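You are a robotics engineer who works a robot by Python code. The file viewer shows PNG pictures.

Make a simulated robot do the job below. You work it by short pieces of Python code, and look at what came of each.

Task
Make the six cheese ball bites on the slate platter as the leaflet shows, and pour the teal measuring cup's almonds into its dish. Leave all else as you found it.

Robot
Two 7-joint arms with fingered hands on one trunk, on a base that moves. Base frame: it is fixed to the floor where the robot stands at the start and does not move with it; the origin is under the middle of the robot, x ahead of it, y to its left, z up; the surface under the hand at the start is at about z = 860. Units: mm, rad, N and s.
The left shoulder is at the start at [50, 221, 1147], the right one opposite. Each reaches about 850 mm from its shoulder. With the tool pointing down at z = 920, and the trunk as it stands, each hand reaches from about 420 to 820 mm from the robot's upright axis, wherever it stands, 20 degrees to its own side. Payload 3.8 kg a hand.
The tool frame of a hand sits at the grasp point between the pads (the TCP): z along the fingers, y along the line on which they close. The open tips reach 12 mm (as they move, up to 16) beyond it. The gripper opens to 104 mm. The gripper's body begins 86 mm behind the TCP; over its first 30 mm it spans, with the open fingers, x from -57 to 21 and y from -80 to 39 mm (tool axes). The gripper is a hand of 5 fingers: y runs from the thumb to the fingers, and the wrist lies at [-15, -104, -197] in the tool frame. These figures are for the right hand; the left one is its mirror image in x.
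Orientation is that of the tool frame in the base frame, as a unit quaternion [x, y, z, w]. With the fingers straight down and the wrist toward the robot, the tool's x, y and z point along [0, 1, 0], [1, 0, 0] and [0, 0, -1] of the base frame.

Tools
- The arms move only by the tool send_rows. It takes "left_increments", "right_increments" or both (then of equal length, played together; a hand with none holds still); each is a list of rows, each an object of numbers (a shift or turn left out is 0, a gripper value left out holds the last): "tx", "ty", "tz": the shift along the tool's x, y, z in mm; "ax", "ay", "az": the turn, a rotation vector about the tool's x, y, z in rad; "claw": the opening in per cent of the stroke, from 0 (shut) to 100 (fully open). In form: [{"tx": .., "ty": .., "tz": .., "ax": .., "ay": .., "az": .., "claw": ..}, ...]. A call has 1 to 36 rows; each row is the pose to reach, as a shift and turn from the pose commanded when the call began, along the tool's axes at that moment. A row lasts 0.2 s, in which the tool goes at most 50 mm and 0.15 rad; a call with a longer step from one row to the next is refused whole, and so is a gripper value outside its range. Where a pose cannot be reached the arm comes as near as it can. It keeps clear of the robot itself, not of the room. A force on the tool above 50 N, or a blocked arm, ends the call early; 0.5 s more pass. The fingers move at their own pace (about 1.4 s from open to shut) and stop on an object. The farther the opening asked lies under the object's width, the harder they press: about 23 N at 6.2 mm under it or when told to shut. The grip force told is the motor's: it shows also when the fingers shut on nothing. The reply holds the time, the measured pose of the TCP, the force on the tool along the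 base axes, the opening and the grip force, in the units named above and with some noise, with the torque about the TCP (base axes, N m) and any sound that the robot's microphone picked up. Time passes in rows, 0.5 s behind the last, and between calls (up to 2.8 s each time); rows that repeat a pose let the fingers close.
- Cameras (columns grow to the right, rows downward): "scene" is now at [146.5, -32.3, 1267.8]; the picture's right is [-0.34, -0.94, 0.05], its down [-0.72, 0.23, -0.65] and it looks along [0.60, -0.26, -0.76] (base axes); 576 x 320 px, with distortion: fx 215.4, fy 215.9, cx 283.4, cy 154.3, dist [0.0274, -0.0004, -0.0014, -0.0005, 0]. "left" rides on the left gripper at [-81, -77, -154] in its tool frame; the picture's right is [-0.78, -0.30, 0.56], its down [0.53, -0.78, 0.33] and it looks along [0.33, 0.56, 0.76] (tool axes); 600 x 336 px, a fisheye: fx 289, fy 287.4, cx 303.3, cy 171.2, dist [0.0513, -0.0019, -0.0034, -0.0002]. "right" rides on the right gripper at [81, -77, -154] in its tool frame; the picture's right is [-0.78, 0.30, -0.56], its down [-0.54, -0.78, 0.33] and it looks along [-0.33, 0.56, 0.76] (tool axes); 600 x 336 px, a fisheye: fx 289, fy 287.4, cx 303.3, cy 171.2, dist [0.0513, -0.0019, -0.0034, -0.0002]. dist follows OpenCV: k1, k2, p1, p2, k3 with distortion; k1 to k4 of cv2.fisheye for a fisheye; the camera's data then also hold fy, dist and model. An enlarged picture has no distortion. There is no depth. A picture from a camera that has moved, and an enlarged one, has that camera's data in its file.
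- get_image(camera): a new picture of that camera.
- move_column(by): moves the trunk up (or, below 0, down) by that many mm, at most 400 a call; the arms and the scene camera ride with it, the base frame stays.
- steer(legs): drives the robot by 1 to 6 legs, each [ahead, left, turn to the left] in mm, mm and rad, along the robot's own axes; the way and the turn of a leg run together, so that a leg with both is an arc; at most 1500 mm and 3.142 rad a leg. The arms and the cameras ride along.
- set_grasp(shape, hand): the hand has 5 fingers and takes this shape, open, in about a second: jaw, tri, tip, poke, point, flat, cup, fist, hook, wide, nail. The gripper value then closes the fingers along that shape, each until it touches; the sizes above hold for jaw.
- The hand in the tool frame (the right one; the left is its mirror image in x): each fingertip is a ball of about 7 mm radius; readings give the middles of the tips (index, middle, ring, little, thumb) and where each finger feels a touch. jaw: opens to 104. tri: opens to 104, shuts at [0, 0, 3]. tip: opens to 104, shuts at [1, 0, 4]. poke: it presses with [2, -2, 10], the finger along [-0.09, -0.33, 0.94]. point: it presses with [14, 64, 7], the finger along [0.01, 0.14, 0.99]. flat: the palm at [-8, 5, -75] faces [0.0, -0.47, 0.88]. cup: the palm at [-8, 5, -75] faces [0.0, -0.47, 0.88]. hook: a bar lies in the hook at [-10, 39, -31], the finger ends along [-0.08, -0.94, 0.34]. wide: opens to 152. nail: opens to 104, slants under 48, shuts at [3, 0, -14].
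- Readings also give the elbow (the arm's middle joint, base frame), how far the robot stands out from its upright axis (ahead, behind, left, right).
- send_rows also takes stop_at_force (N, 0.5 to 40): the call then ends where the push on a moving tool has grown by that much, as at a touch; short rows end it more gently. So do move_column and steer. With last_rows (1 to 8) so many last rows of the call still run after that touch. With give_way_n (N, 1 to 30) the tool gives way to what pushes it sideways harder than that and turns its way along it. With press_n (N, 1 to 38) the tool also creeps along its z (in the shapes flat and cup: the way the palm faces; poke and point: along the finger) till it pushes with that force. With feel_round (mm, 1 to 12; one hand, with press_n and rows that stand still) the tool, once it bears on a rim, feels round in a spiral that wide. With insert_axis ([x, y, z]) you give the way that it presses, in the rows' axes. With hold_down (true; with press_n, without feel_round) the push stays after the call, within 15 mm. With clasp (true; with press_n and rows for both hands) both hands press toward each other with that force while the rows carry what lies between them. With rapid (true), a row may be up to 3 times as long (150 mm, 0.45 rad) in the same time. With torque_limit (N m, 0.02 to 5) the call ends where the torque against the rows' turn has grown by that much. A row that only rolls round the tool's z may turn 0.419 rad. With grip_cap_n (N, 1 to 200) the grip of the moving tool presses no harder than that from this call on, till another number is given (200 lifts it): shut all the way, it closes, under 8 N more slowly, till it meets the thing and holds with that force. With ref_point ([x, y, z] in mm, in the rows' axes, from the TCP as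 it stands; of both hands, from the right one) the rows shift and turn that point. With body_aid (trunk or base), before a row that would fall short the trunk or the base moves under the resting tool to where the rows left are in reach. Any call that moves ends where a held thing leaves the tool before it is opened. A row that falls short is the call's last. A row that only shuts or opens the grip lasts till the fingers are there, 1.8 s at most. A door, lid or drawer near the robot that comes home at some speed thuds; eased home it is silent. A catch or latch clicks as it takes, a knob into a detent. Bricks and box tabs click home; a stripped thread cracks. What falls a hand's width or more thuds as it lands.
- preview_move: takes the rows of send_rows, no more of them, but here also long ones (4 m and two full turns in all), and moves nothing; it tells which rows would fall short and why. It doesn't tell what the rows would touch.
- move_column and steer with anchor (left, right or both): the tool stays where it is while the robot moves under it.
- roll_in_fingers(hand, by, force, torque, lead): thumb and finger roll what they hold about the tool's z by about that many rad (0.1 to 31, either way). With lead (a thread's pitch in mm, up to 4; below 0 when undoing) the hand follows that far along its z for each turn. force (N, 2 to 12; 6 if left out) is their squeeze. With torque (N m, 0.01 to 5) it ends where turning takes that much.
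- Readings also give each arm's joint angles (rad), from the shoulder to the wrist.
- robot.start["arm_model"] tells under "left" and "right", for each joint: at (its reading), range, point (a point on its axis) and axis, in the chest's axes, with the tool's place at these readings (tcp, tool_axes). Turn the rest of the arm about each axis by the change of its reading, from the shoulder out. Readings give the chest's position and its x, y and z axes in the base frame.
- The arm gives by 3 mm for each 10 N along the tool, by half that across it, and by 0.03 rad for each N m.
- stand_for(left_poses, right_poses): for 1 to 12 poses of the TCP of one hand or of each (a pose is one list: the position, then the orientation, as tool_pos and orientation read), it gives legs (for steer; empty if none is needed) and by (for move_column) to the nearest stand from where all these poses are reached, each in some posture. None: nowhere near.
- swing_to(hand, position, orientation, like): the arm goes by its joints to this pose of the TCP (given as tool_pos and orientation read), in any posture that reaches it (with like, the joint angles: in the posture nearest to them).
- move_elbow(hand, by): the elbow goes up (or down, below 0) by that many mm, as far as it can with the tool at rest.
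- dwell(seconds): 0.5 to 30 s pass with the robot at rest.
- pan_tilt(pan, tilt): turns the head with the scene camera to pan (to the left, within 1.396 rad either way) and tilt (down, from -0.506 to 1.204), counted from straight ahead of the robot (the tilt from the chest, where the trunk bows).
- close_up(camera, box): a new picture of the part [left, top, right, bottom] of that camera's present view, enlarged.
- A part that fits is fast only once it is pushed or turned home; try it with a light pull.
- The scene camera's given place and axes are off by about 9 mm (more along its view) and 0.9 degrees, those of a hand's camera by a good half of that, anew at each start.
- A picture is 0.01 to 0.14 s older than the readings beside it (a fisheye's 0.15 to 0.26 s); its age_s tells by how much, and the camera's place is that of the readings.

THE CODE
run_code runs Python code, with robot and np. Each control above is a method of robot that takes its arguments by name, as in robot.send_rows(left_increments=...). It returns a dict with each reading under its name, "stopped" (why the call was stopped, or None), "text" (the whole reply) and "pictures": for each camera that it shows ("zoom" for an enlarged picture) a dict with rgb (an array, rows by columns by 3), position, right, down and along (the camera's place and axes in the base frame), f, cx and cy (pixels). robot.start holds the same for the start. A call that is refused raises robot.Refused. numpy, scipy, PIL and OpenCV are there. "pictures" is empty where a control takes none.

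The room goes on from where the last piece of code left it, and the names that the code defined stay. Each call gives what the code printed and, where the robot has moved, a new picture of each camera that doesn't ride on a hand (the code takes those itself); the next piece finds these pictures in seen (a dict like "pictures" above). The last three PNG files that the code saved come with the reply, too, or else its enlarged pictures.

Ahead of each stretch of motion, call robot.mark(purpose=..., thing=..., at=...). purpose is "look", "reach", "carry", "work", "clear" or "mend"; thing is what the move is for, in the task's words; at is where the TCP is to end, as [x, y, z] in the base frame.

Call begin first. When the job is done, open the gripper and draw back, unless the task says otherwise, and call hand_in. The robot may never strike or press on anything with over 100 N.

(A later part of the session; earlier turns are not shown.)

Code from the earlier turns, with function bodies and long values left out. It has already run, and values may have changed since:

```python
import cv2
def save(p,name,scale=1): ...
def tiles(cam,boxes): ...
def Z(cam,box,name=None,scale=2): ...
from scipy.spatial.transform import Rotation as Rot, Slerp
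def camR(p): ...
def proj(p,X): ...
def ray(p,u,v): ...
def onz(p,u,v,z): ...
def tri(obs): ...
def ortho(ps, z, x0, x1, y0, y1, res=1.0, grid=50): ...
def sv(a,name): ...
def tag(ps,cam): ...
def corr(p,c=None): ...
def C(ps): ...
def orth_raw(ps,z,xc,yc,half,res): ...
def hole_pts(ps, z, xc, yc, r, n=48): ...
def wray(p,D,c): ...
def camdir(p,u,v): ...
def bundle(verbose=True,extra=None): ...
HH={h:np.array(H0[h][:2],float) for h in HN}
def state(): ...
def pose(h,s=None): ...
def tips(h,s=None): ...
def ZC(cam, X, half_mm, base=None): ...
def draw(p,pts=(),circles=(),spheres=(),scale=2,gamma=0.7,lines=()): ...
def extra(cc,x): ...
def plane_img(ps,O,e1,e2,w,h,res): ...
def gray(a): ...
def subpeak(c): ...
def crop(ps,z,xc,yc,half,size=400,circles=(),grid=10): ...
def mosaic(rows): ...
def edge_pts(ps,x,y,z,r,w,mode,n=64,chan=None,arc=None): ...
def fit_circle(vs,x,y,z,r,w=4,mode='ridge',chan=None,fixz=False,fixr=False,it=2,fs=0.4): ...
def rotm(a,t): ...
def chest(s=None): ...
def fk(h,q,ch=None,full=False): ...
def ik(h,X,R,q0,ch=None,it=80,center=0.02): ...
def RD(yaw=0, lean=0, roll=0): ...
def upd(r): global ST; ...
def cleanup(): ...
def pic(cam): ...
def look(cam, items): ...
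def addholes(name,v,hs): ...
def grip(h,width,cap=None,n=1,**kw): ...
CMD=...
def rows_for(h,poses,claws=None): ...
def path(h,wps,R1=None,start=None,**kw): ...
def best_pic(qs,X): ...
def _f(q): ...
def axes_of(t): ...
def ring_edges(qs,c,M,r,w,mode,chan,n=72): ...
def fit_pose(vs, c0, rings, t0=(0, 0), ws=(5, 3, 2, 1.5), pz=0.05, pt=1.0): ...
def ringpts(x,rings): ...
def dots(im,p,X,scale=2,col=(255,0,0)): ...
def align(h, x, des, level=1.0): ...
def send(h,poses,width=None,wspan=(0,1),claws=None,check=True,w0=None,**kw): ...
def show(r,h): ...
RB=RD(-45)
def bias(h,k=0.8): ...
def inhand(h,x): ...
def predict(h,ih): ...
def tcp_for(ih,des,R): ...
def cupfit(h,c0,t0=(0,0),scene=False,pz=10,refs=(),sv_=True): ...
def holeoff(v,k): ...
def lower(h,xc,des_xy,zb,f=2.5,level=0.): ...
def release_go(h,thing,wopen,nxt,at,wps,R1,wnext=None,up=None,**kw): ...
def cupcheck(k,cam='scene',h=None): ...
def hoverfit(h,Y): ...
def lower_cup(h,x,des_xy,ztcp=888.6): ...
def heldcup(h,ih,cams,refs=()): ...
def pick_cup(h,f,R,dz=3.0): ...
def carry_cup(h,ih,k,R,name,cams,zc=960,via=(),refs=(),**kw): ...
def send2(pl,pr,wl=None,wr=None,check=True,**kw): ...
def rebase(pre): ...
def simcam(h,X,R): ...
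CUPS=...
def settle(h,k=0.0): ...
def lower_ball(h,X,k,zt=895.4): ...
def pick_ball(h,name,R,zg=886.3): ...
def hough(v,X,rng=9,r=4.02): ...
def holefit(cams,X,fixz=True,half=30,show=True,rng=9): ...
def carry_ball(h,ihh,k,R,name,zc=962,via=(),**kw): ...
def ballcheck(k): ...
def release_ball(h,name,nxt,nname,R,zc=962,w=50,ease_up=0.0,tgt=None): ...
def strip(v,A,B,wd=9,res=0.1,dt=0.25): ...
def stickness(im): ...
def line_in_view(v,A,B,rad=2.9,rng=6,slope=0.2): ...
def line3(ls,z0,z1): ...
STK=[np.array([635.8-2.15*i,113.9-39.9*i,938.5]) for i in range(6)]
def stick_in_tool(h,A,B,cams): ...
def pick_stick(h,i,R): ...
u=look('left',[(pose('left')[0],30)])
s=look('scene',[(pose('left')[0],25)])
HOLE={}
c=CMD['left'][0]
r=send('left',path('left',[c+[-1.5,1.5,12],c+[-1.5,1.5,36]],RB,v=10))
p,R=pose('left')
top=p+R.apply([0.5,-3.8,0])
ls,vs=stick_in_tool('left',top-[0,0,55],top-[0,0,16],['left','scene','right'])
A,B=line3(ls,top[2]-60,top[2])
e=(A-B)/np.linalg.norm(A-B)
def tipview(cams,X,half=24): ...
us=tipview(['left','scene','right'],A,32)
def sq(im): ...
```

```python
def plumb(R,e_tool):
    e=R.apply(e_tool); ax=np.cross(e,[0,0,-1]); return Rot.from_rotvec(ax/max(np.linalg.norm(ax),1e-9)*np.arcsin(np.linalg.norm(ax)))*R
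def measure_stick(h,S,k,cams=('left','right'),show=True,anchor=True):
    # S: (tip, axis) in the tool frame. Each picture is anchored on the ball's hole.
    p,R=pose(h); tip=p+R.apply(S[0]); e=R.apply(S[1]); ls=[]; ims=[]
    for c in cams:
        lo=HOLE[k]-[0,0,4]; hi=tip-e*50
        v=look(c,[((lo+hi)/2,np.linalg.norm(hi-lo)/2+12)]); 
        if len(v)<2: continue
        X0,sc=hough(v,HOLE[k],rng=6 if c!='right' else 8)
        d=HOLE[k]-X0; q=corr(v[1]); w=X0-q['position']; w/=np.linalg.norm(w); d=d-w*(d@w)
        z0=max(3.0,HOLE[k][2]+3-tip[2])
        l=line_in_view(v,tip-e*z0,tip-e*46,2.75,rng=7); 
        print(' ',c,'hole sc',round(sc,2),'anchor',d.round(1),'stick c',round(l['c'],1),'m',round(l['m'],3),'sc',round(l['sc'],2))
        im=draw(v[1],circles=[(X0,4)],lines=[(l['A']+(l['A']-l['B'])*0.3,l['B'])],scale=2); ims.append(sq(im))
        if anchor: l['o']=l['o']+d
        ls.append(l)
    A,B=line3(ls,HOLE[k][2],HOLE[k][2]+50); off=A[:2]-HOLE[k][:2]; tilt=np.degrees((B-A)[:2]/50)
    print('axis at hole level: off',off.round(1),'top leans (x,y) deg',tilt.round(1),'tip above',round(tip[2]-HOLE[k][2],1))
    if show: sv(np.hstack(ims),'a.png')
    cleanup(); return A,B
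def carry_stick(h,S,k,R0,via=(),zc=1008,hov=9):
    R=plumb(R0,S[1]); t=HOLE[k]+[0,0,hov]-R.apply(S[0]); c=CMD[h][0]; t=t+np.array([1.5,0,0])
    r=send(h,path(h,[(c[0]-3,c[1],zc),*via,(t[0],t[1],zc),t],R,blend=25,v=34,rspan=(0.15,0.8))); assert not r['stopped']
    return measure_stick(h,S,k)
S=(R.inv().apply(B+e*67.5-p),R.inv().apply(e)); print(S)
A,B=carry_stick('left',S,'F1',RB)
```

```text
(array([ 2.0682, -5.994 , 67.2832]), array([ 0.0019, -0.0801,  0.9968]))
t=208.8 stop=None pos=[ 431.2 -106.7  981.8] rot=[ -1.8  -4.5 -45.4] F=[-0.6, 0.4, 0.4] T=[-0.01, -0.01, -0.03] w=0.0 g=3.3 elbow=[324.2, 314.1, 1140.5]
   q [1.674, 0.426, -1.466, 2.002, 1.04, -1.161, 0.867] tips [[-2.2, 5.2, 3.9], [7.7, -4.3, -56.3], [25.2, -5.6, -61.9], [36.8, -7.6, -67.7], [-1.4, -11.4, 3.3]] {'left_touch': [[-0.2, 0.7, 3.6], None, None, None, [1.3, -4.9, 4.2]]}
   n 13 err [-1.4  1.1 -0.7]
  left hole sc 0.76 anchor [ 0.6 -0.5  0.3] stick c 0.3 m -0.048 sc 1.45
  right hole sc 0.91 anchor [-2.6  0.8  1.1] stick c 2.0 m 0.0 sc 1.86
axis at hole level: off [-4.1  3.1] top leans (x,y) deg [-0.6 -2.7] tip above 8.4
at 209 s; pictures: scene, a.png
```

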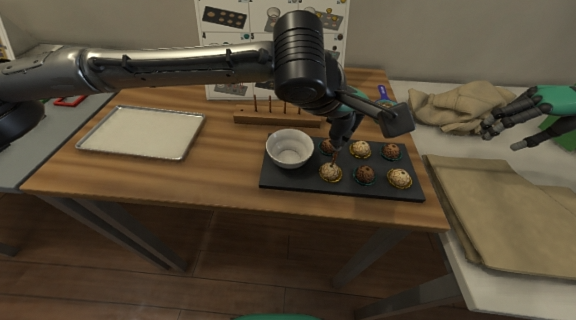

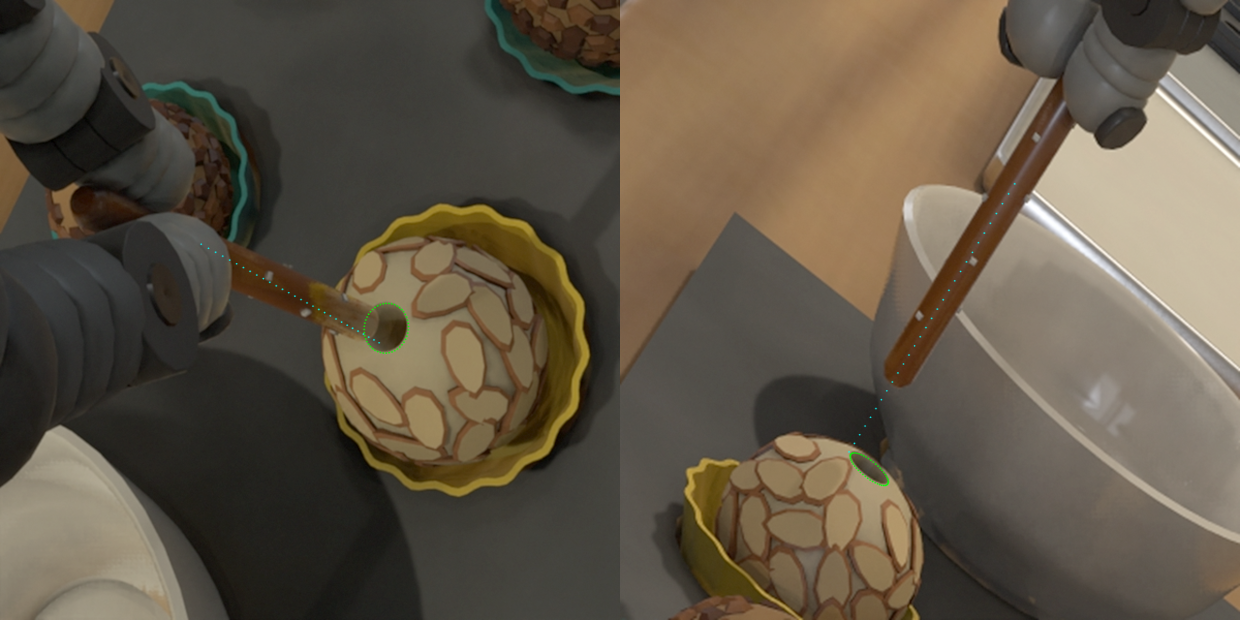

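```python
p,R=pose('left'); tip=p+R.apply(S[0]); e=R.apply(S[1])
out=[]; zs=[]
for c in ('left','right','scene'):
    v=look(c,[(tip+[0,0,15],36),(tip,16)])
    im,t,s_,e_,n,o=strip(v[:2],tip+e*20,tip-e*60,wd=12,dt=0.1); im=(255*(im/255.)**0.7).astype(np.uint8)[::-1]; im=np.ascontiguousarray(im)
    g=stickness(im); g=np.clip((g-0.2)/2.2*255,0,255).astype(np.uint8)
    for a in (im,): cv2.line(a,(120,0),(120,800),(0,255,0),1); cv2.line(a,(100,600),(140,600),(0,255,0),1)
    out+=[im,np.stack([g]*3,2)]; zs.append(sq(draw(v[2])))
sv(np.hstack(out),'a.png'); sv(np.hstack(zs),'b.png'); cleanup()
```

```text
at 209 s; pictures: a.png, b.png
```

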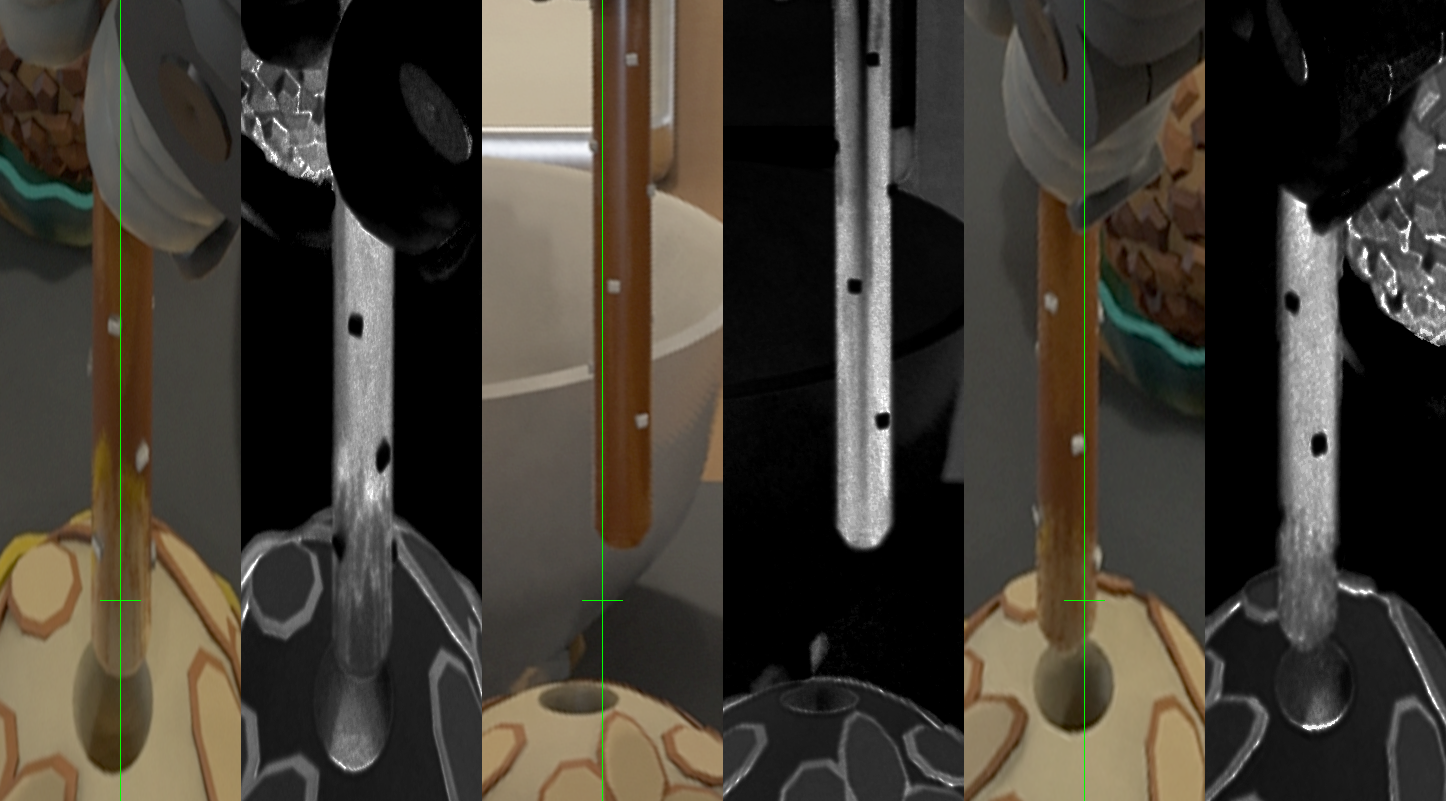

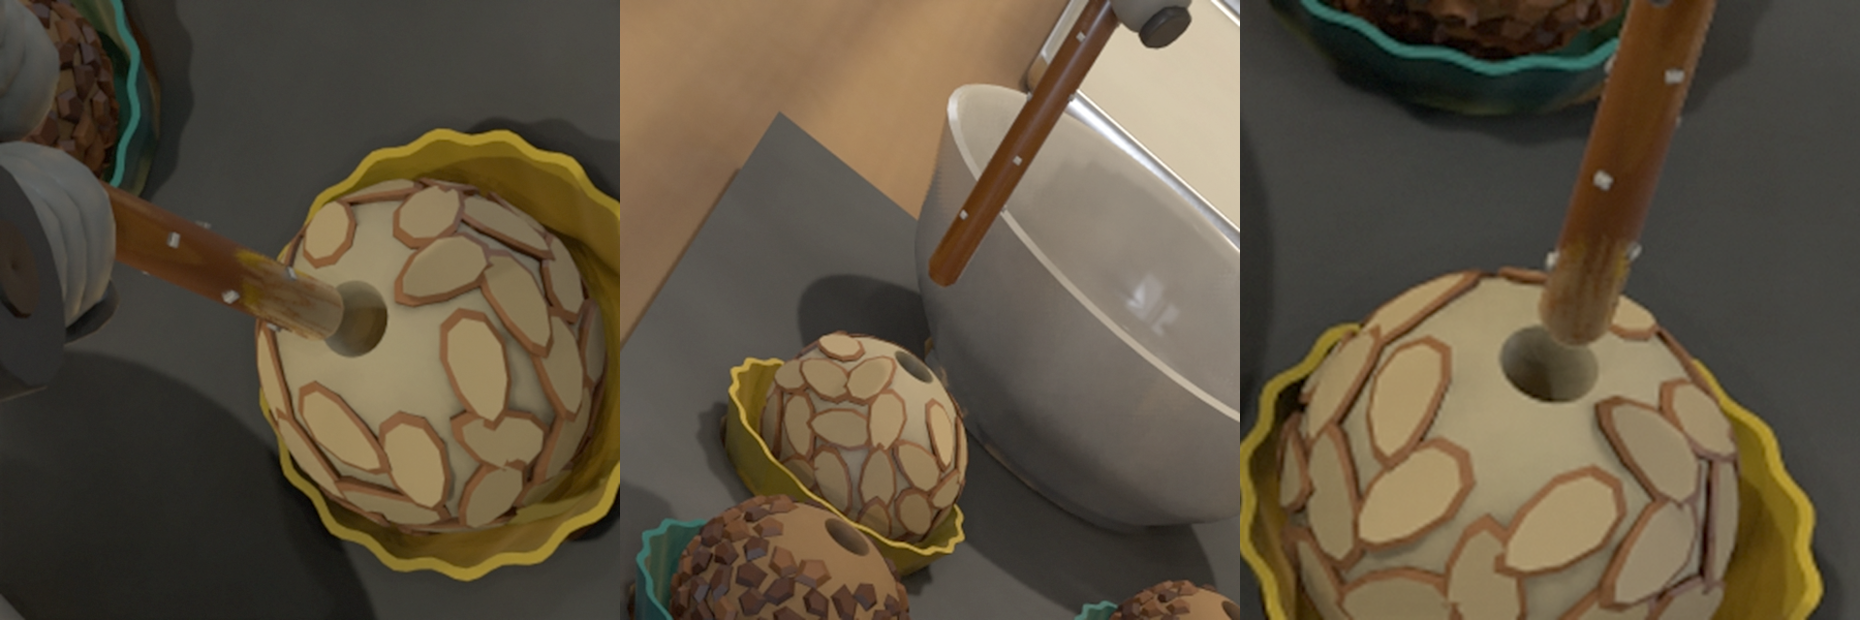

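```python
p,R=pose('left'); ims=[]
for c in ('left','right','scene'):
    v=look(c,[(tip+[0,0,30],55)]); ims.append(sq(draw(v[1],pts=[tip,HOLE['F1']],spheres=[(x,7) for x in tips('left')[[0,4]]]))); print(c,v[1]['position'],v[1]['age_s'])
sv(np.hstack(ims),'a.png'); print(p,tip); cleanup()
r=robot.preview_move(left_increments=[dict(tz=0)]); print(r['text'])
```

```text
left [ 310.3 -100.7 1128. ] 0.182
right [ 367.1 -551.3 1079.4] 0.236
scene [ 151.2    0.3 1267.3] 0.038
[ 431.2 -106.7  981.8] [ 432.4088 -104.9068  914.2533]
every row is in reach
left fingertips at the last pose, as now bent (base frame): [[432.0, -112.0, 979.0], [430.0, -96.0, 1037.0], [441.0, -83.0, 1044.0], [448.0, -72.0, 1049.0], [422.0, -100.0, 978.0]]
at 209 s; pictures: scene, a.png
```

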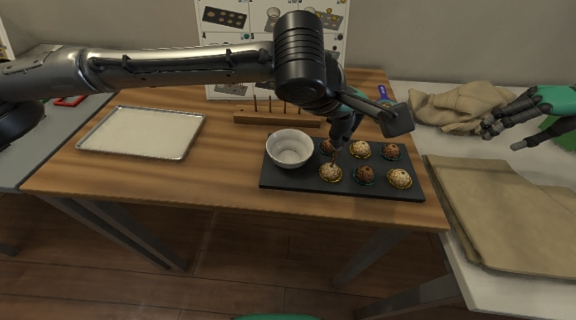

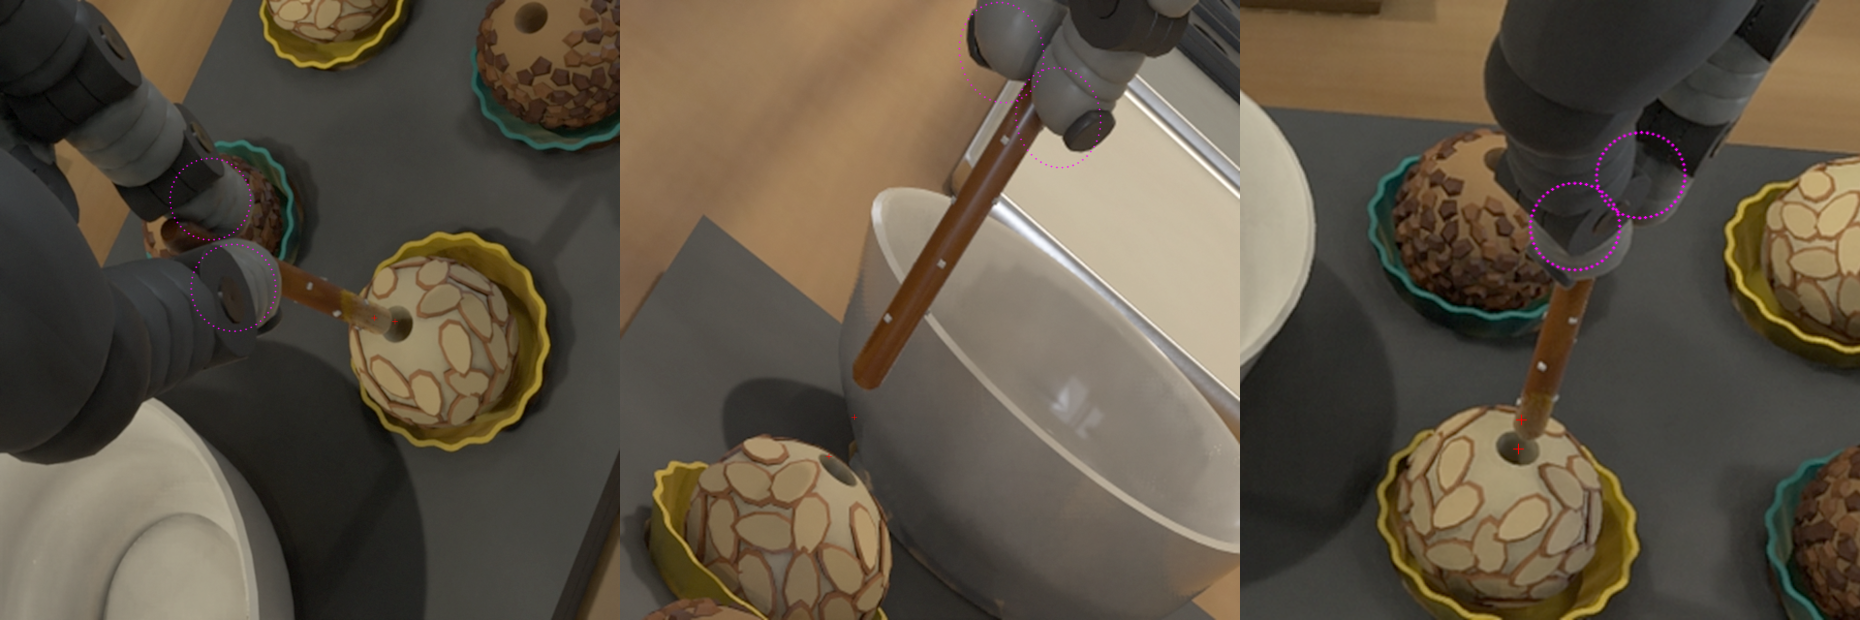

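```python
def rest(h='left',t=0.5):
    r=upd(robot.dwell(seconds=t)); print('rest',pose(h)[0],r[h+'_wrist_force'],r.get(h+'_mean force')); return r
def measure_stick(h,S,k,cams=('left','right','scene'),show=True):
    p,R=pose(h); tip=p+R.apply(S[0]); e=R.apply(S[1]); ls=[]; ims=[]; gap=None
    for c in cams:
        lo=HOLE[k]-[0,0,4]; hi=tip-e*52
        v=look(c,[((lo+hi)/2,np.linalg.norm(hi-lo)/2+10)])
        if len(v)<2: continue
        X0,sc=hough(v,HOLE[k],rng=5 if c!='right' else 8)
        d=HOLE[k]-X0; q=corr(v[1]); w=X0-q['position']; w/=np.linalg.norm(w); d=d-w*(d@w)
        z0=max(3.0,HOLE[k][2]+4-tip[2])
        z0,z1=(z0,52) if c=='right' else (max(z0,10),36)
        l=line_in_view(v,tip-e*z0,tip-e*z1,2.8,rng=6,slope=0.12 if c=='right' else 0.06)
        print(' ',c,'hole sc',round(sc,2),'anchor',d.round(1),'stick c',round(l['c'],1),'m',round(l['m'],3),'sc',round(l['sc'],2))
        # strip about the vertical through the hole as this picture sees it
        im,t,s_,e_,n,o=strip(v,X0-[0,0,14],X0+[0,0,66],wd=12,dt=0.1); im=np.ascontiguousarray((255*(im/255.)**0.65).astype(np.uint8)[::-1])
        for yy in range(0,800,8): im[yy:yy+2,120]=(0,255,0)
        im[660,80:161:4]=(0,255,0)
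        for z in (0,5,10,20,30,40,50,60):
            P=X0+[0,0,z]; off=(l['N']@(l['o']-P))/(l['N']@n); cv2.circle(im,(int(round(120+off*10)),660-z*10),2,(255,0,255),-1)
        cv2.putText(im,c,(4,790),0,0.6,(255,255,255),1); ims.append(im)
        l['o']=l['o']+d; l['cam']=c; l['hs']=sc
        if l['sc']>1.0 and sc>0.55: ls.append(l)
    if show: sv(np.hstack(ims),'a.png')
    cleanup()
    A,B=line3(ls,HOLE[k][2],HOLE[k][2]+50); off=A[:2]-HOLE[k][:2]; tilt=np.degrees((B-A)[:2]/50)
    print([l['cam'] for l in ls],'axis at hole level: off',off.round(1),'top leans (x,y) deg',tilt.round(1),'tip above',round(tip[2]-HOLE[k][2],1))
    return A,B
rest()
A,B=measure_stick('left',S,'F1')
```

```text
rest [ 431.4 -106.2  981.5] [-0.3, 0.4, -0.3] [0.23, -0.06, -0.54]
  left hole sc 0.78 anchor [0.8 0.5 0.4] stick c -1.5 m -0.008 sc 1.93
  right hole sc 0.92 anchor [-2.5  0.9  1.2] stick c 2.0 m -0.008 sc 2.0
  scene hole sc 0.82 anchor [-0.2  0.  -0.2] stick c -1.7 m -0.008 sc 2.0
['left', 'right', 'scene'] axis at hole level: off [-4.4  1.5] top leans (x,y) deg [ 0.3 -0.5] tip above 8.0
at 209 s; pictures: scene, a.png
```

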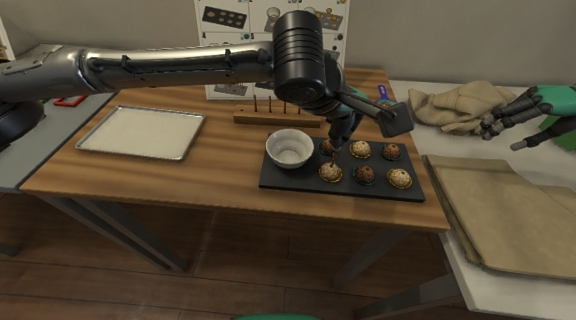

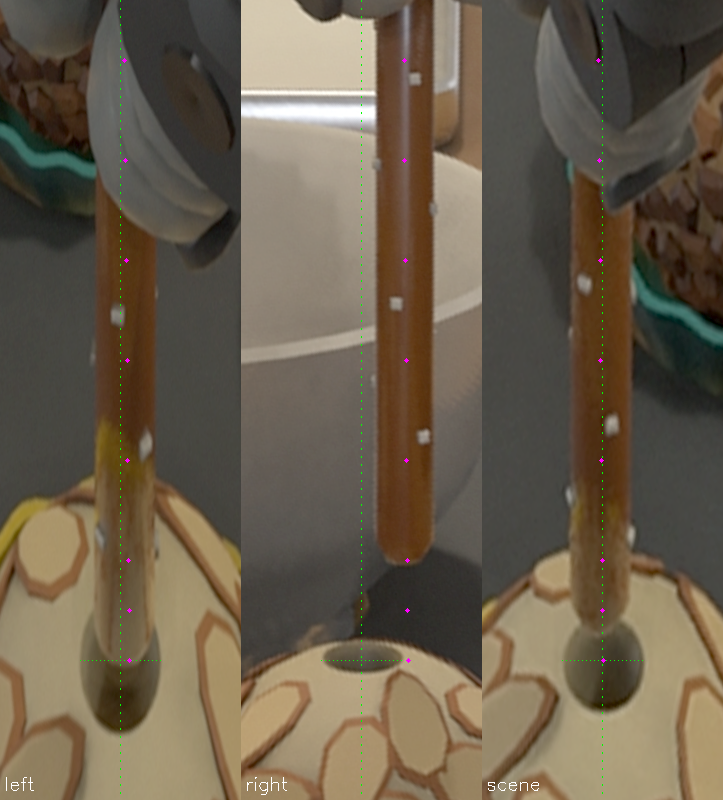

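```python
def soft(pp,h=None):
    # let the last step die away over two more rows
    if len(pp)<2: prev=CMD[h][0]
    else: prev=pp[-2][0]
    X,R=pp[-1]; d=X-prev
    return pp[:-1]+[(X-0.35*d,R),(X-0.06*d,R),(X,R)]
def nudge(h,d,dR=None,about=None,v=4,**kw):
    c,R=CMD[h]; X=c+np.array(d,float); R1=R
    if dR is not None:
        R1=dR*R; p=pose(h)[0]; X=X+(about+dR.apply(p-about)-p)
    return send(h,soft(path(h,[X],R1,v=v,ease=1,w=0.04),h),**kw)
robot.mark(purpose='work',thing='pretzel stick',at=[436,-107,950])
off=A[:2]-HOLE['F1'][:2]
r=nudge('left',[-off[0]*0.9,-off[1]*0.9,-6.5])
A,B=measure_stick('left',S,'F1')
```

```text
t=210.3 stop=None pos=[ 434.7 -110.2  975.6] rot=[ -1.7  -4.4 -45.4] F=[0.0, 1.1, 0.2] T=[0.01, -0.03, 0.0] w=0.0 g=3.5 elbow=[327.3, 314.2, 1137.9]
   q [1.662, 0.419, -1.475, 1.983, 1.028, -1.147, 0.86] tips [[-2.2, 5.2, 3.9], [7.7, -4.3, -56.3], [25.2, -5.6, -61.9], [36.8, -7.6, -67.7], [-1.4, -11.4, 3.3]] {'left_touch': [[-0.7, 0.2, 3.8], None, None, None, [1.1, -4.7, 4.5]]}
   n 5 err [-1.9 -1.1 -0.4]
  left hole sc 0.83 anchor [-0.6  0.8 -0.4] stick c 1.4 m -0.024 sc 1.81
  right hole sc 0.94 anchor [-2.4  0.9  1.3] stick c 1.5 m 0.0 sc 2.0
  scene hole sc 0.86 anchor [ 0.  -0.1  0. ] stick c -0.2 m 0.0 sc 2.0
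['left', 'right', 'scene'] axis at hole level: off [-0.2 -0. ] top leans (x,y) deg [-0.1 -0.9] tip above 2.2
at 210 s; pictures: scene, a.png
```

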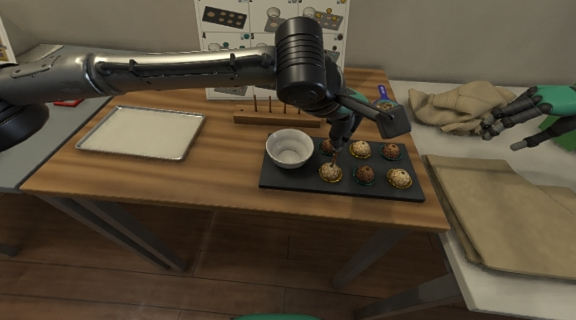

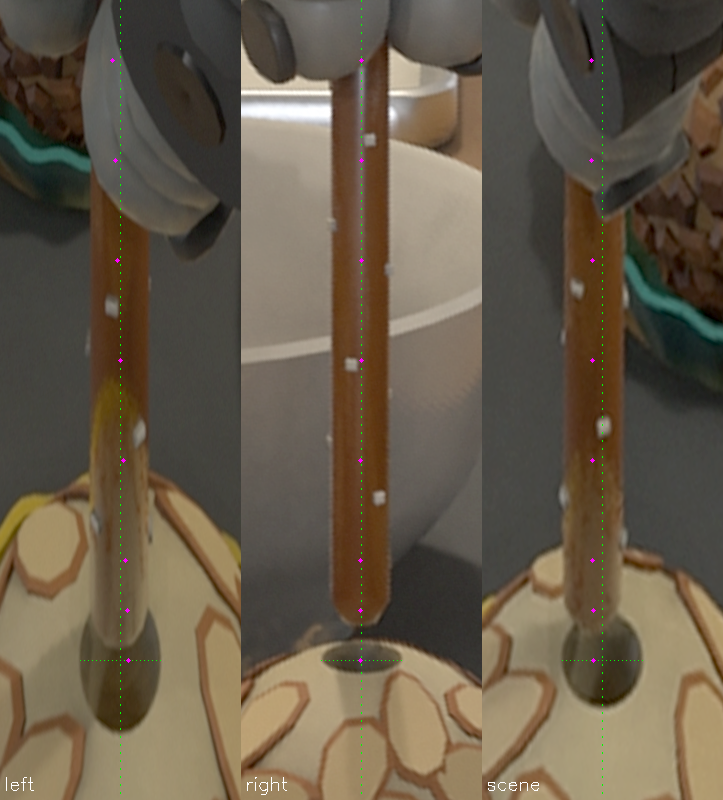

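```python
c=CMD['left'][0]; z_before=pose('left')[0][2]
r=send('left',path('left',[c+[0,0,-34]],None,v=4,ease=1),stop_at_force=2.0)
print('went',z_before-pose('left')[0][2])
def sideview(k,half=48):
    ims=[]
    for c in ('left','right','scene'):
        v=look(c,[(HOLE[k]+[0,0,15],half)]); ims.append(sq(draw(v[1],pts=[HOLE[k]])))
    sv(np.hstack(ims),'b.png'); cleanup()
sideview('F1')
```

```text
t=212.5 stop=stopped in row 9 (left hand): the force on the tool changed by as much as was asked; the commanded pose now lies on the row's line, as far along as the tool got pos=[ 434.8 -109.7  952.7] rot=[ -1.7  -4.2 -45.3] F=[0.2, 0.3, 0.9] T=[0.03, -0.01, 0.01] w=0.0 g=5.0 elbow=[327.7, 313.7, 1122.7]
   q [1.62, 0.419, -1.501, 1.981, 0.972, -1.124, 0.871] tips [[-2.2, 5.2, 3.9], [8.0, -3.3, -57.0], [25.2, -5.1, -64.3], [36.3, -7.3, -69.5], [0.7, -10.0, 3.1]] {'left_touch': [[0.4, 1.2, 3.7], None, None, None, [1.4, -4.8, 3.0]], 'heard': 'snap'}
   n 10 err [-1.8 -0.6 10.7]
went 22.899999999999977
at 213 s; pictures: scene, b.png
```

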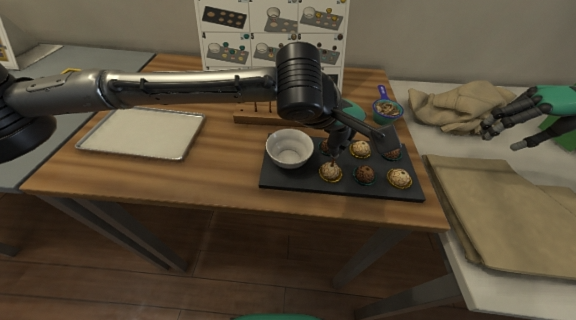

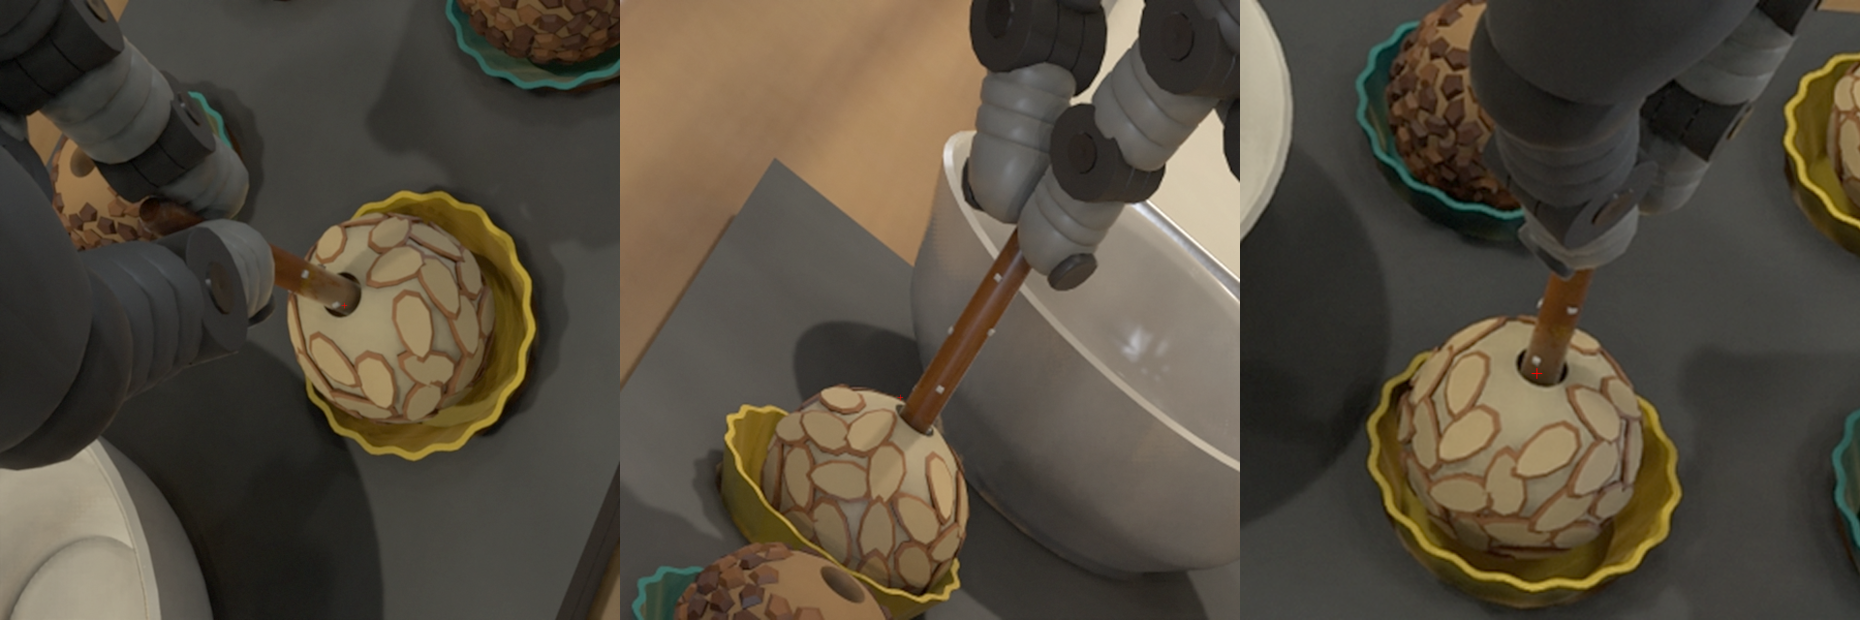

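```python
def ballz(k):
    v=look('right',[(HOLE[k]-[0,0,14],34)]); cleanup(); return v
v0=ballz('F1')
r=nudge('left',[0,0,3.5],v=3)
v1=ballz('F1')
a,b=[strip(v,HOLE['F1']-[0,0,40],HOLE['F1']+[0,0,25],wd=30,dt=0.1)[0][::-1] for v in (v0,v1)]
im=np.ascontiguousarray((255*(np.hstack([a,b])/255.)**0.7).astype(np.uint8)); im[::50,::4]=(0,255,0); sv(im,'a.png')
```

```text
t=213.6 stop=None pos=[ 435.1 -108.8  956.2] rot=[ -1.7  -4.2 -45.3] F=[-0.4, 0.4, -0.4] T=[-0.01, 0.03, 0.01] w=0.0 g=3.6 elbow=[325.2, 312.8, 1122.2]
   q [1.623, 0.421, -1.497, 1.984, 0.977, -1.127, 0.869] tips [[-0.9, 5.1, 4.4], [8.3, -4.3, -55.1], [25.5, -4.6, -62.6], [37.3, -8.0, -67.9], [0.7, -10.0, 3.1]] {'left_touch': [[-0.3, 0.5, 3.4], None, None, None, [1.5, -5.2, 3.5]]}
   n 5 err [-1.5  0.3  0. ]
at 214 s; pictures: scene, a.png
```

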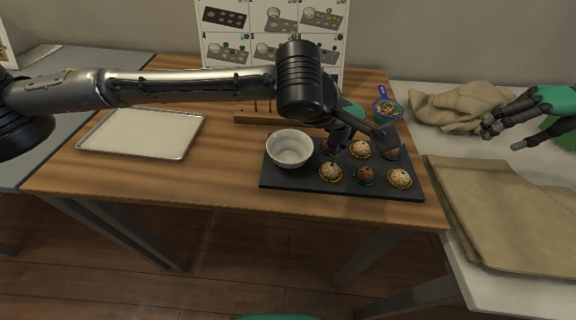

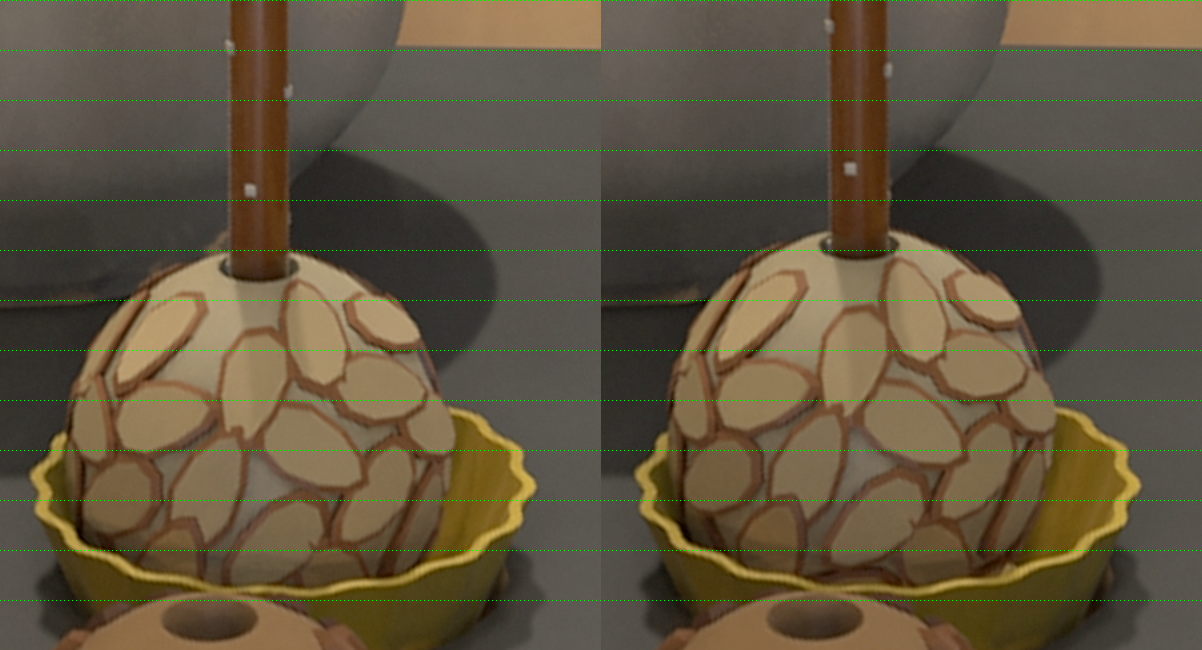

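```python
c=CMD['left'][0]
r=send('left',path('left',[c+[-1.8,0,-1],c+[-1.8,0,-5]],None,v=2,ease=1,blend=1),stop_at_force=1.8)
def release_stick(h,i,R,zc=990):
    robot.mark(purpose='clear',thing='pretzel stick',at=[float(x) for x in CMD[h][0]+[0,0,35]])
    r=grip(h,24)
    if i is None: return
    c=CMD[h][0]; s=STK[i]
    robot.mark(purpose='reach',thing='pretzel stick',at=[float(s[0]),float(s[1]),933])
    r=send(h,path(h,[(c[0],c[1],zc),(s[0]+1,s[1],zc),(s[0]+1,s[1],958)],R,blend=22,v=42,rspan=(0.2,0.8))); assert not r['stopped']
release_stick('left',1,RB)
def bitecheck(k,cams=('scene','right')):
    ims=[]
    for c in cams:
        v=look(c,[(HOLE[k]+[0,0,8],50)]); ims.append(sq(draw(v[1],circles=[((*HH[k],883.4),24.1)],spheres=[((*HH[k],888),19.2)],lines=[((*HH[k],906),(*HH[k],960))])))
    sv(np.hstack(ims),'c.png'); cleanup()
bitecheck('F1')
ls,vs=stick_in_tool('left',STK[1]-[0,0,48],STK[1]-[0,0,6],['left','scene','right']); print(line3(ls,890,930)); cleanup()
```

```text
t=215.3 stop=stopped in row 4 (left hand): the force on the tool changed by as much as was asked; the commanded pose now lies on the row's line, as far along as the tool got pos=[ 431.3 -109.   953. ] rot=[ -1.8  -4.3 -45.5] F=[-0.6, 1.1, 1.8] T=[0.01, -0.02, 0.02] w=0.0 g=3.9 elbow=[326.3, 314.1, 1124.4]
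   q [1.618, 0.421, -1.499, 1.99, 0.967, -1.129, 0.876] tips [[-0.9, 5.1, 4.4], [8.3, -4.3, -55.1], [25.5, -4.6, -62.6], [37.3, -8.0, -67.9], [-0.8, -9.9, 3.6]] {'left_touch': [[1.5, 0.7, 4.1], None, None, None, [1.4, -5.6, 4.4]]}
   n 4 err [-3.5  0.1  1.8]
t=217.1 stop=None pos=[ 431.6 -107.8  954.3] rot=[ -1.9  -4.2 -45.3] F=[0.1, -0.6, 0.8] T=[0.01, 0.0, 0.0] w=23.1 g=0.1 elbow=[327.5, 315.9, 1122.2]
   q [1.616, 0.424, -1.499, 1.993, 0.967, -1.129, 0.876] tips [[0.3, 19.5, 3.6], [7.1, -4.4, -46.7], [24.9, -8.0, -56.2], [35.9, -8.3, -62.3], [-0.2, -20.4, 2.6]] {'left_mean force': [-0.15, -0.13, 0.22]}
t=219.9 stop=None pos=[633.5  74.4 957. ] rot=[  0.2  -0.2 -45.3] F=[0.4, -0.3, -0.1] T=[0.02, -0.03, 0.0] w=23.1 g=0.1 elbow=[311.0, 354.0, 1120.2]
   q [1.595, 0.574, -1.368, 1.332, 1.478, -1.035, -0.063] tips [[0.3, 19.5, 3.6], [7.1, -4.4, -46.7], [25.0, -6.7, -54.9], [35.9, -8.3, -62.3], [-0.2, -20.4, 2.6]] {}
   n 10 err [-1.1  0.4 -1. ]
[('left', np.float64(-0.4), np.float64(-0.02), np.float64(1.98)), ('scene', np.float64(0.1), np.float64(0.004), np.float64(1.99)), ('right', np.float64(-1.5), np.float64(-0.004), np.float64(1.83))]
[array([635.2235,  74.1302, 890.    ]), array([635.1632,  73.786 , 930.    ])]
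at 220 s; pictures: scene, c.png
```

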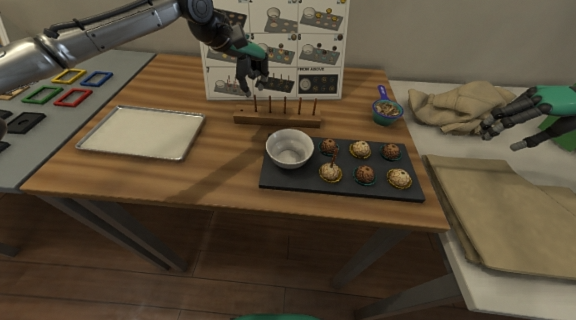

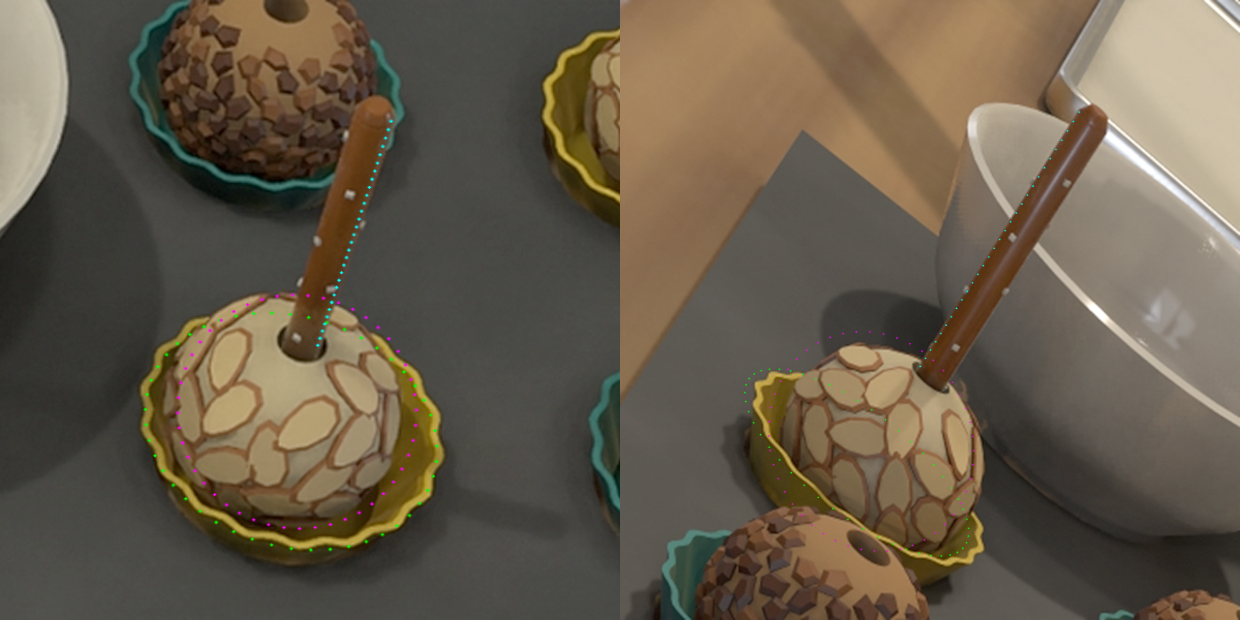

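```python
def pick_stick(h,i,R):
    g=np.array([STK[i][0],STK[i][1],933.0])-R.apply([-0.6,-1.8,0])
    r=send(h,path(h,[g+(CMD[h][0]-pose(h)[0])*[0.8,0.8,0.4]],R,v=12)); assert not r['stopped']
    r=grip(h,0,cap=8); zg=pose(h)[0][2]
    assert r.get(h+'_touch') and r[h+'_touch'][0] and r[h+'_touch'][4]
    return zg
def lift_stick(h,zg,k):
    robot.mark(purpose='carry',thing='pretzel stick',at=[float(HOLE[k][0]),float(HOLE[k][1]),953])
    c=CMD[h][0]
    r=send(h,soft(path(h,[c+[0,0,38]],None,v=12),h)); assert not r['stopped']
    p,R=pose(h); top=p+R.apply([0.5,-2.5,0])
    ls,vs=stick_in_tool(h,top-[0,0,60],top-[0,0,20],['left','scene','right'])
    for l in ls:
        if l['cam']=='right': l['o']=l['o']+[-2.0,0.5,0.5]
    A,B=line3([l for l in ls if l['sc']>1.1],top[2]-60,top[2]); e=(A-B)/np.linalg.norm(A-B); L=67.4+(zg-932.6)
    S=(R.inv().apply(B+e*L-p),R.inv().apply(e)); print('stick in tool',S[0].round(1),S[1].round(3))
    sv(np.hstack([sq(draw(u[1],lines=[(l['A'],l['B'])],pts=[B+e*L])) for u,l in zip(vs,ls)]),'b.png'); cleanup()
    return S
def carry_stick(h,S,k,R0,via=(),zc=1008,hov=8):
    R=plumb(R0,S[1]); t=HOLE[k]+[0,0,hov]-R.apply(S[0]); c=CMD[h][0]; t=t+np.array([3,-1,0])
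    r=send(h,soft(path(h,[(c[0]-3,c[1],zc),*via,(t[0],t[1],zc),t],R,blend=25,v=34,rspan=(0.15,0.8)),h)); assert not r['stopped']
    return measure_stick(h,S,k)
zg=pick_stick('left',1,RB)
S=lift_stick('left',zg,'F2')
```

```text
t=221.2 stop=None pos=[634.1  71.7 935.4] rot=[  0.2  -0.2 -45.3] F=[0.4, -0.1, 0.0] T=[0.02, 0.01, 0.02] w=23.1 g=0.0 elbow=[307.1, 356.4, 1113.7]
   q [1.557, 0.565, -1.375, 1.321, 1.456, -0.998, -0.066] tips [[0.3, 19.5, 3.6], [7.1, -4.4, -46.7], [25.0, -6.7, -54.9], [35.9, -8.3, -62.3], [-0.2, -20.4, 2.6]] {}
   n 5 err [-2.2 -1.1  2. ]
t=222.6 stop=None pos=[634.3  71.7 935.2] rot=[  0.2  -0.2 -45.3] F=[0.1, 0.1, -0.1] T=[0.02, -0.02, 0.01] w=0.0 g=7.6 elbow=[307.1, 356.4, 1113.7]
   q [1.557, 0.565, -1.375, 1.319, 1.456, -0.998, -0.068] tips [[-2.4, 5.4, 4.2], [7.1, -4.4, -46.7], [25.1, -7.6, -55.5], [35.9, -8.3, -62.3], [0.1, -6.7, 4.2]] {'left_mean force': [0.22, 0.03, -0.19]}
Traceback (most recent call last):
  File "code92", line 24, in <module>
    zg=pick_stick('left',1,RB)
  File "code92", line 6, in pick_stick
    assert r.get(h+'_touch') and r[h+'_touch'][0] and r[h+'_touch'][4]
           ^^^^^^^^^^^^^^^^^^^^^^^^^^^^^^^^^^^^^^^^^^^^^^^^^^^^^^^^^^^
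AssertionError
at 223 s; pictures: scene
```

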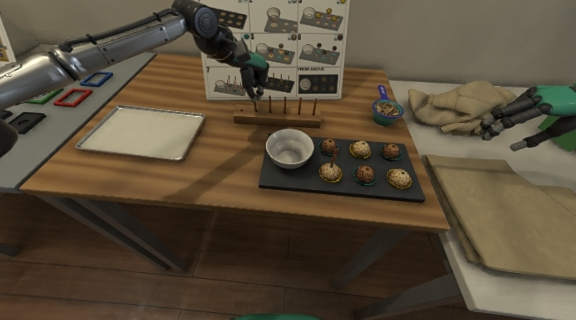

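```python
print(r['text'][:700])
ims=[]
for c in ('left','scene','right'):
    u=look(c,[(pose('left')[0]-[0,0,10],32)]); ims.append(sq(draw(u[1],lines=[(STK[1]-[0,0,53],STK[1])],spheres=[(x,7) for x in tips('left')[[0,4]]])))
sv(np.hstack(ims),'b.png'); cleanup()
```

```text
time_s: 215.3
left_tool_pos: [431.3, -109.0, 953.0]
left_orientation: [0.925, 0.378, 0.015, 0.037]
left_wrist_force: [-0.6, 1.1, 1.8]
left_torque: [0.01, -0.02, 0.02]
left_width: 0.0
left_grip_force: 3.9
left_shape: tip
left_fingertips: [[-0.9, 5.1, 4.4], [8.3, -4.3, -55.1], [25.5, -4.6, -62.6], [37.3, -8.0, -67.9], [-0.8, -9.9, 3.6]]
left_touch: [[1.5, 0.7, 4.1], -, -, -, [1.4, -5.6, 4.4]]
left_joint angles: [1.618, 0.421, -1.499, 1.99, 0.967, -1.129, 0.876]
left_elbow: [326.3, 314.1, 1124.4]
right_tool_pos: [470.9, -450.7, 956.8]
right_orientation: [0.103, 0.982, 0.157, 0.016]
right_wrist_force: [0.4, -0.1, -0.4]
right_torque: [-0.04, 0.03, -0.03]
right_width: 56.4
right_grip_force: 0.0
ri
at 223 s; pictures: b.png
```

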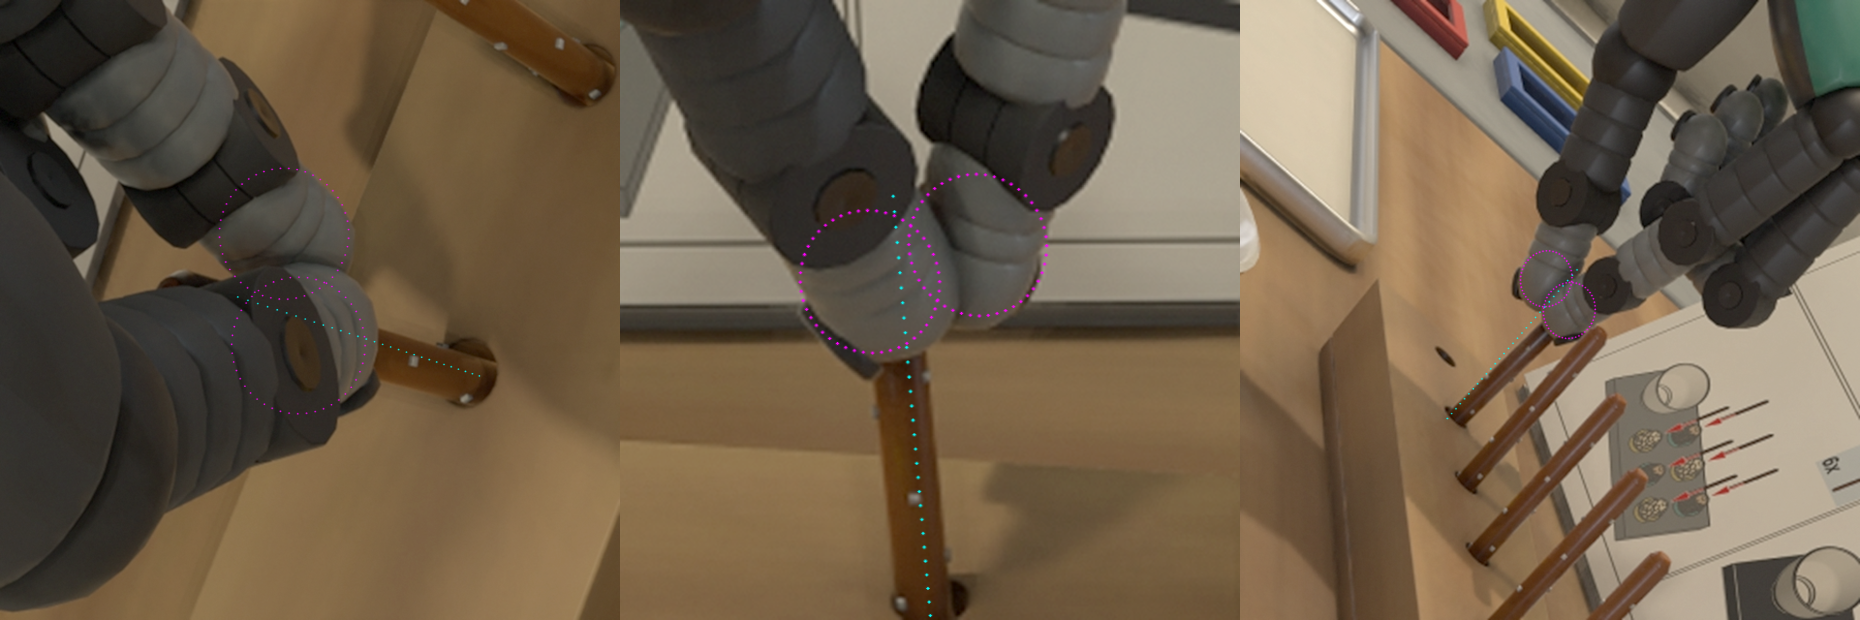

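```python
RBIAS=np.array([-2.3,0.8,1.1])
def stick_at_pinch(h,i,show=True):
    p,R=pose(h); zt=min(p[2]-16,932)
    ls,vs=stick_in_tool(h,np.array([*STK[i][:2],888]),np.array([*STK[i][:2],zt]),['left','scene','right'])
    for l in ls:
        if l['cam']=='right': l['o']=l['o']+RBIAS
    A,B=line3([l for l in ls if l['sc']>1.2],888,929); t=R.inv().apply(B-p); print('stick',A.round(1),B.round(1),'in tool',t.round(1))
    if show: sv(np.hstack([sq(draw(u[1],lines=[(l['A'],l['B']+(l['B']-l['A'])*0.6)],spheres=[(x,7) for x in tips(h)[[0,4]]])) for u,l in zip(vs,ls)]),'b.png')
    cleanup(); return B,t
robot.mark(purpose='mend',thing='pretzel stick',at=[636,75,932])
r=grip('left',22)
Bs,t=stick_at_pinch('left',1)
```

```text
t=223.9 stop=None pos=[634.3  71.7 935.1] rot=[  0.2  -0.2 -45.3] F=[0.3, 0.8, -0.5] T=[0.04, -0.03, -0.02] w=21.2 g=0.0 elbow=[307.1, 356.4, 1113.7]
   q [1.557, 0.565, -1.375, 1.319, 1.456, -0.998, -0.068] tips [[0.4, 18.6, 4.3], [9.5, -3.2, -47.4], [25.1, -7.6, -55.5], [35.9, -8.3, -62.3], [0.1, -18.6, 3.1]] {'left_mean force': [-0.01, 0.08, 0.17]}
[('left', np.float64(1.4), np.float64(-0.004), np.float64(1.68)), ('scene', np.float64(1.0), np.float64(0.024), np.float64(1.9)), ('right', np.float64(-3.2), np.float64(-0.088), np.float64(1.86))]
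stick [633.4  75.  888. ] [637.7  75.9 929. ] in tool [ 5.3 -0.6  6.1]
at 224 s; pictures: scene, b.png
```

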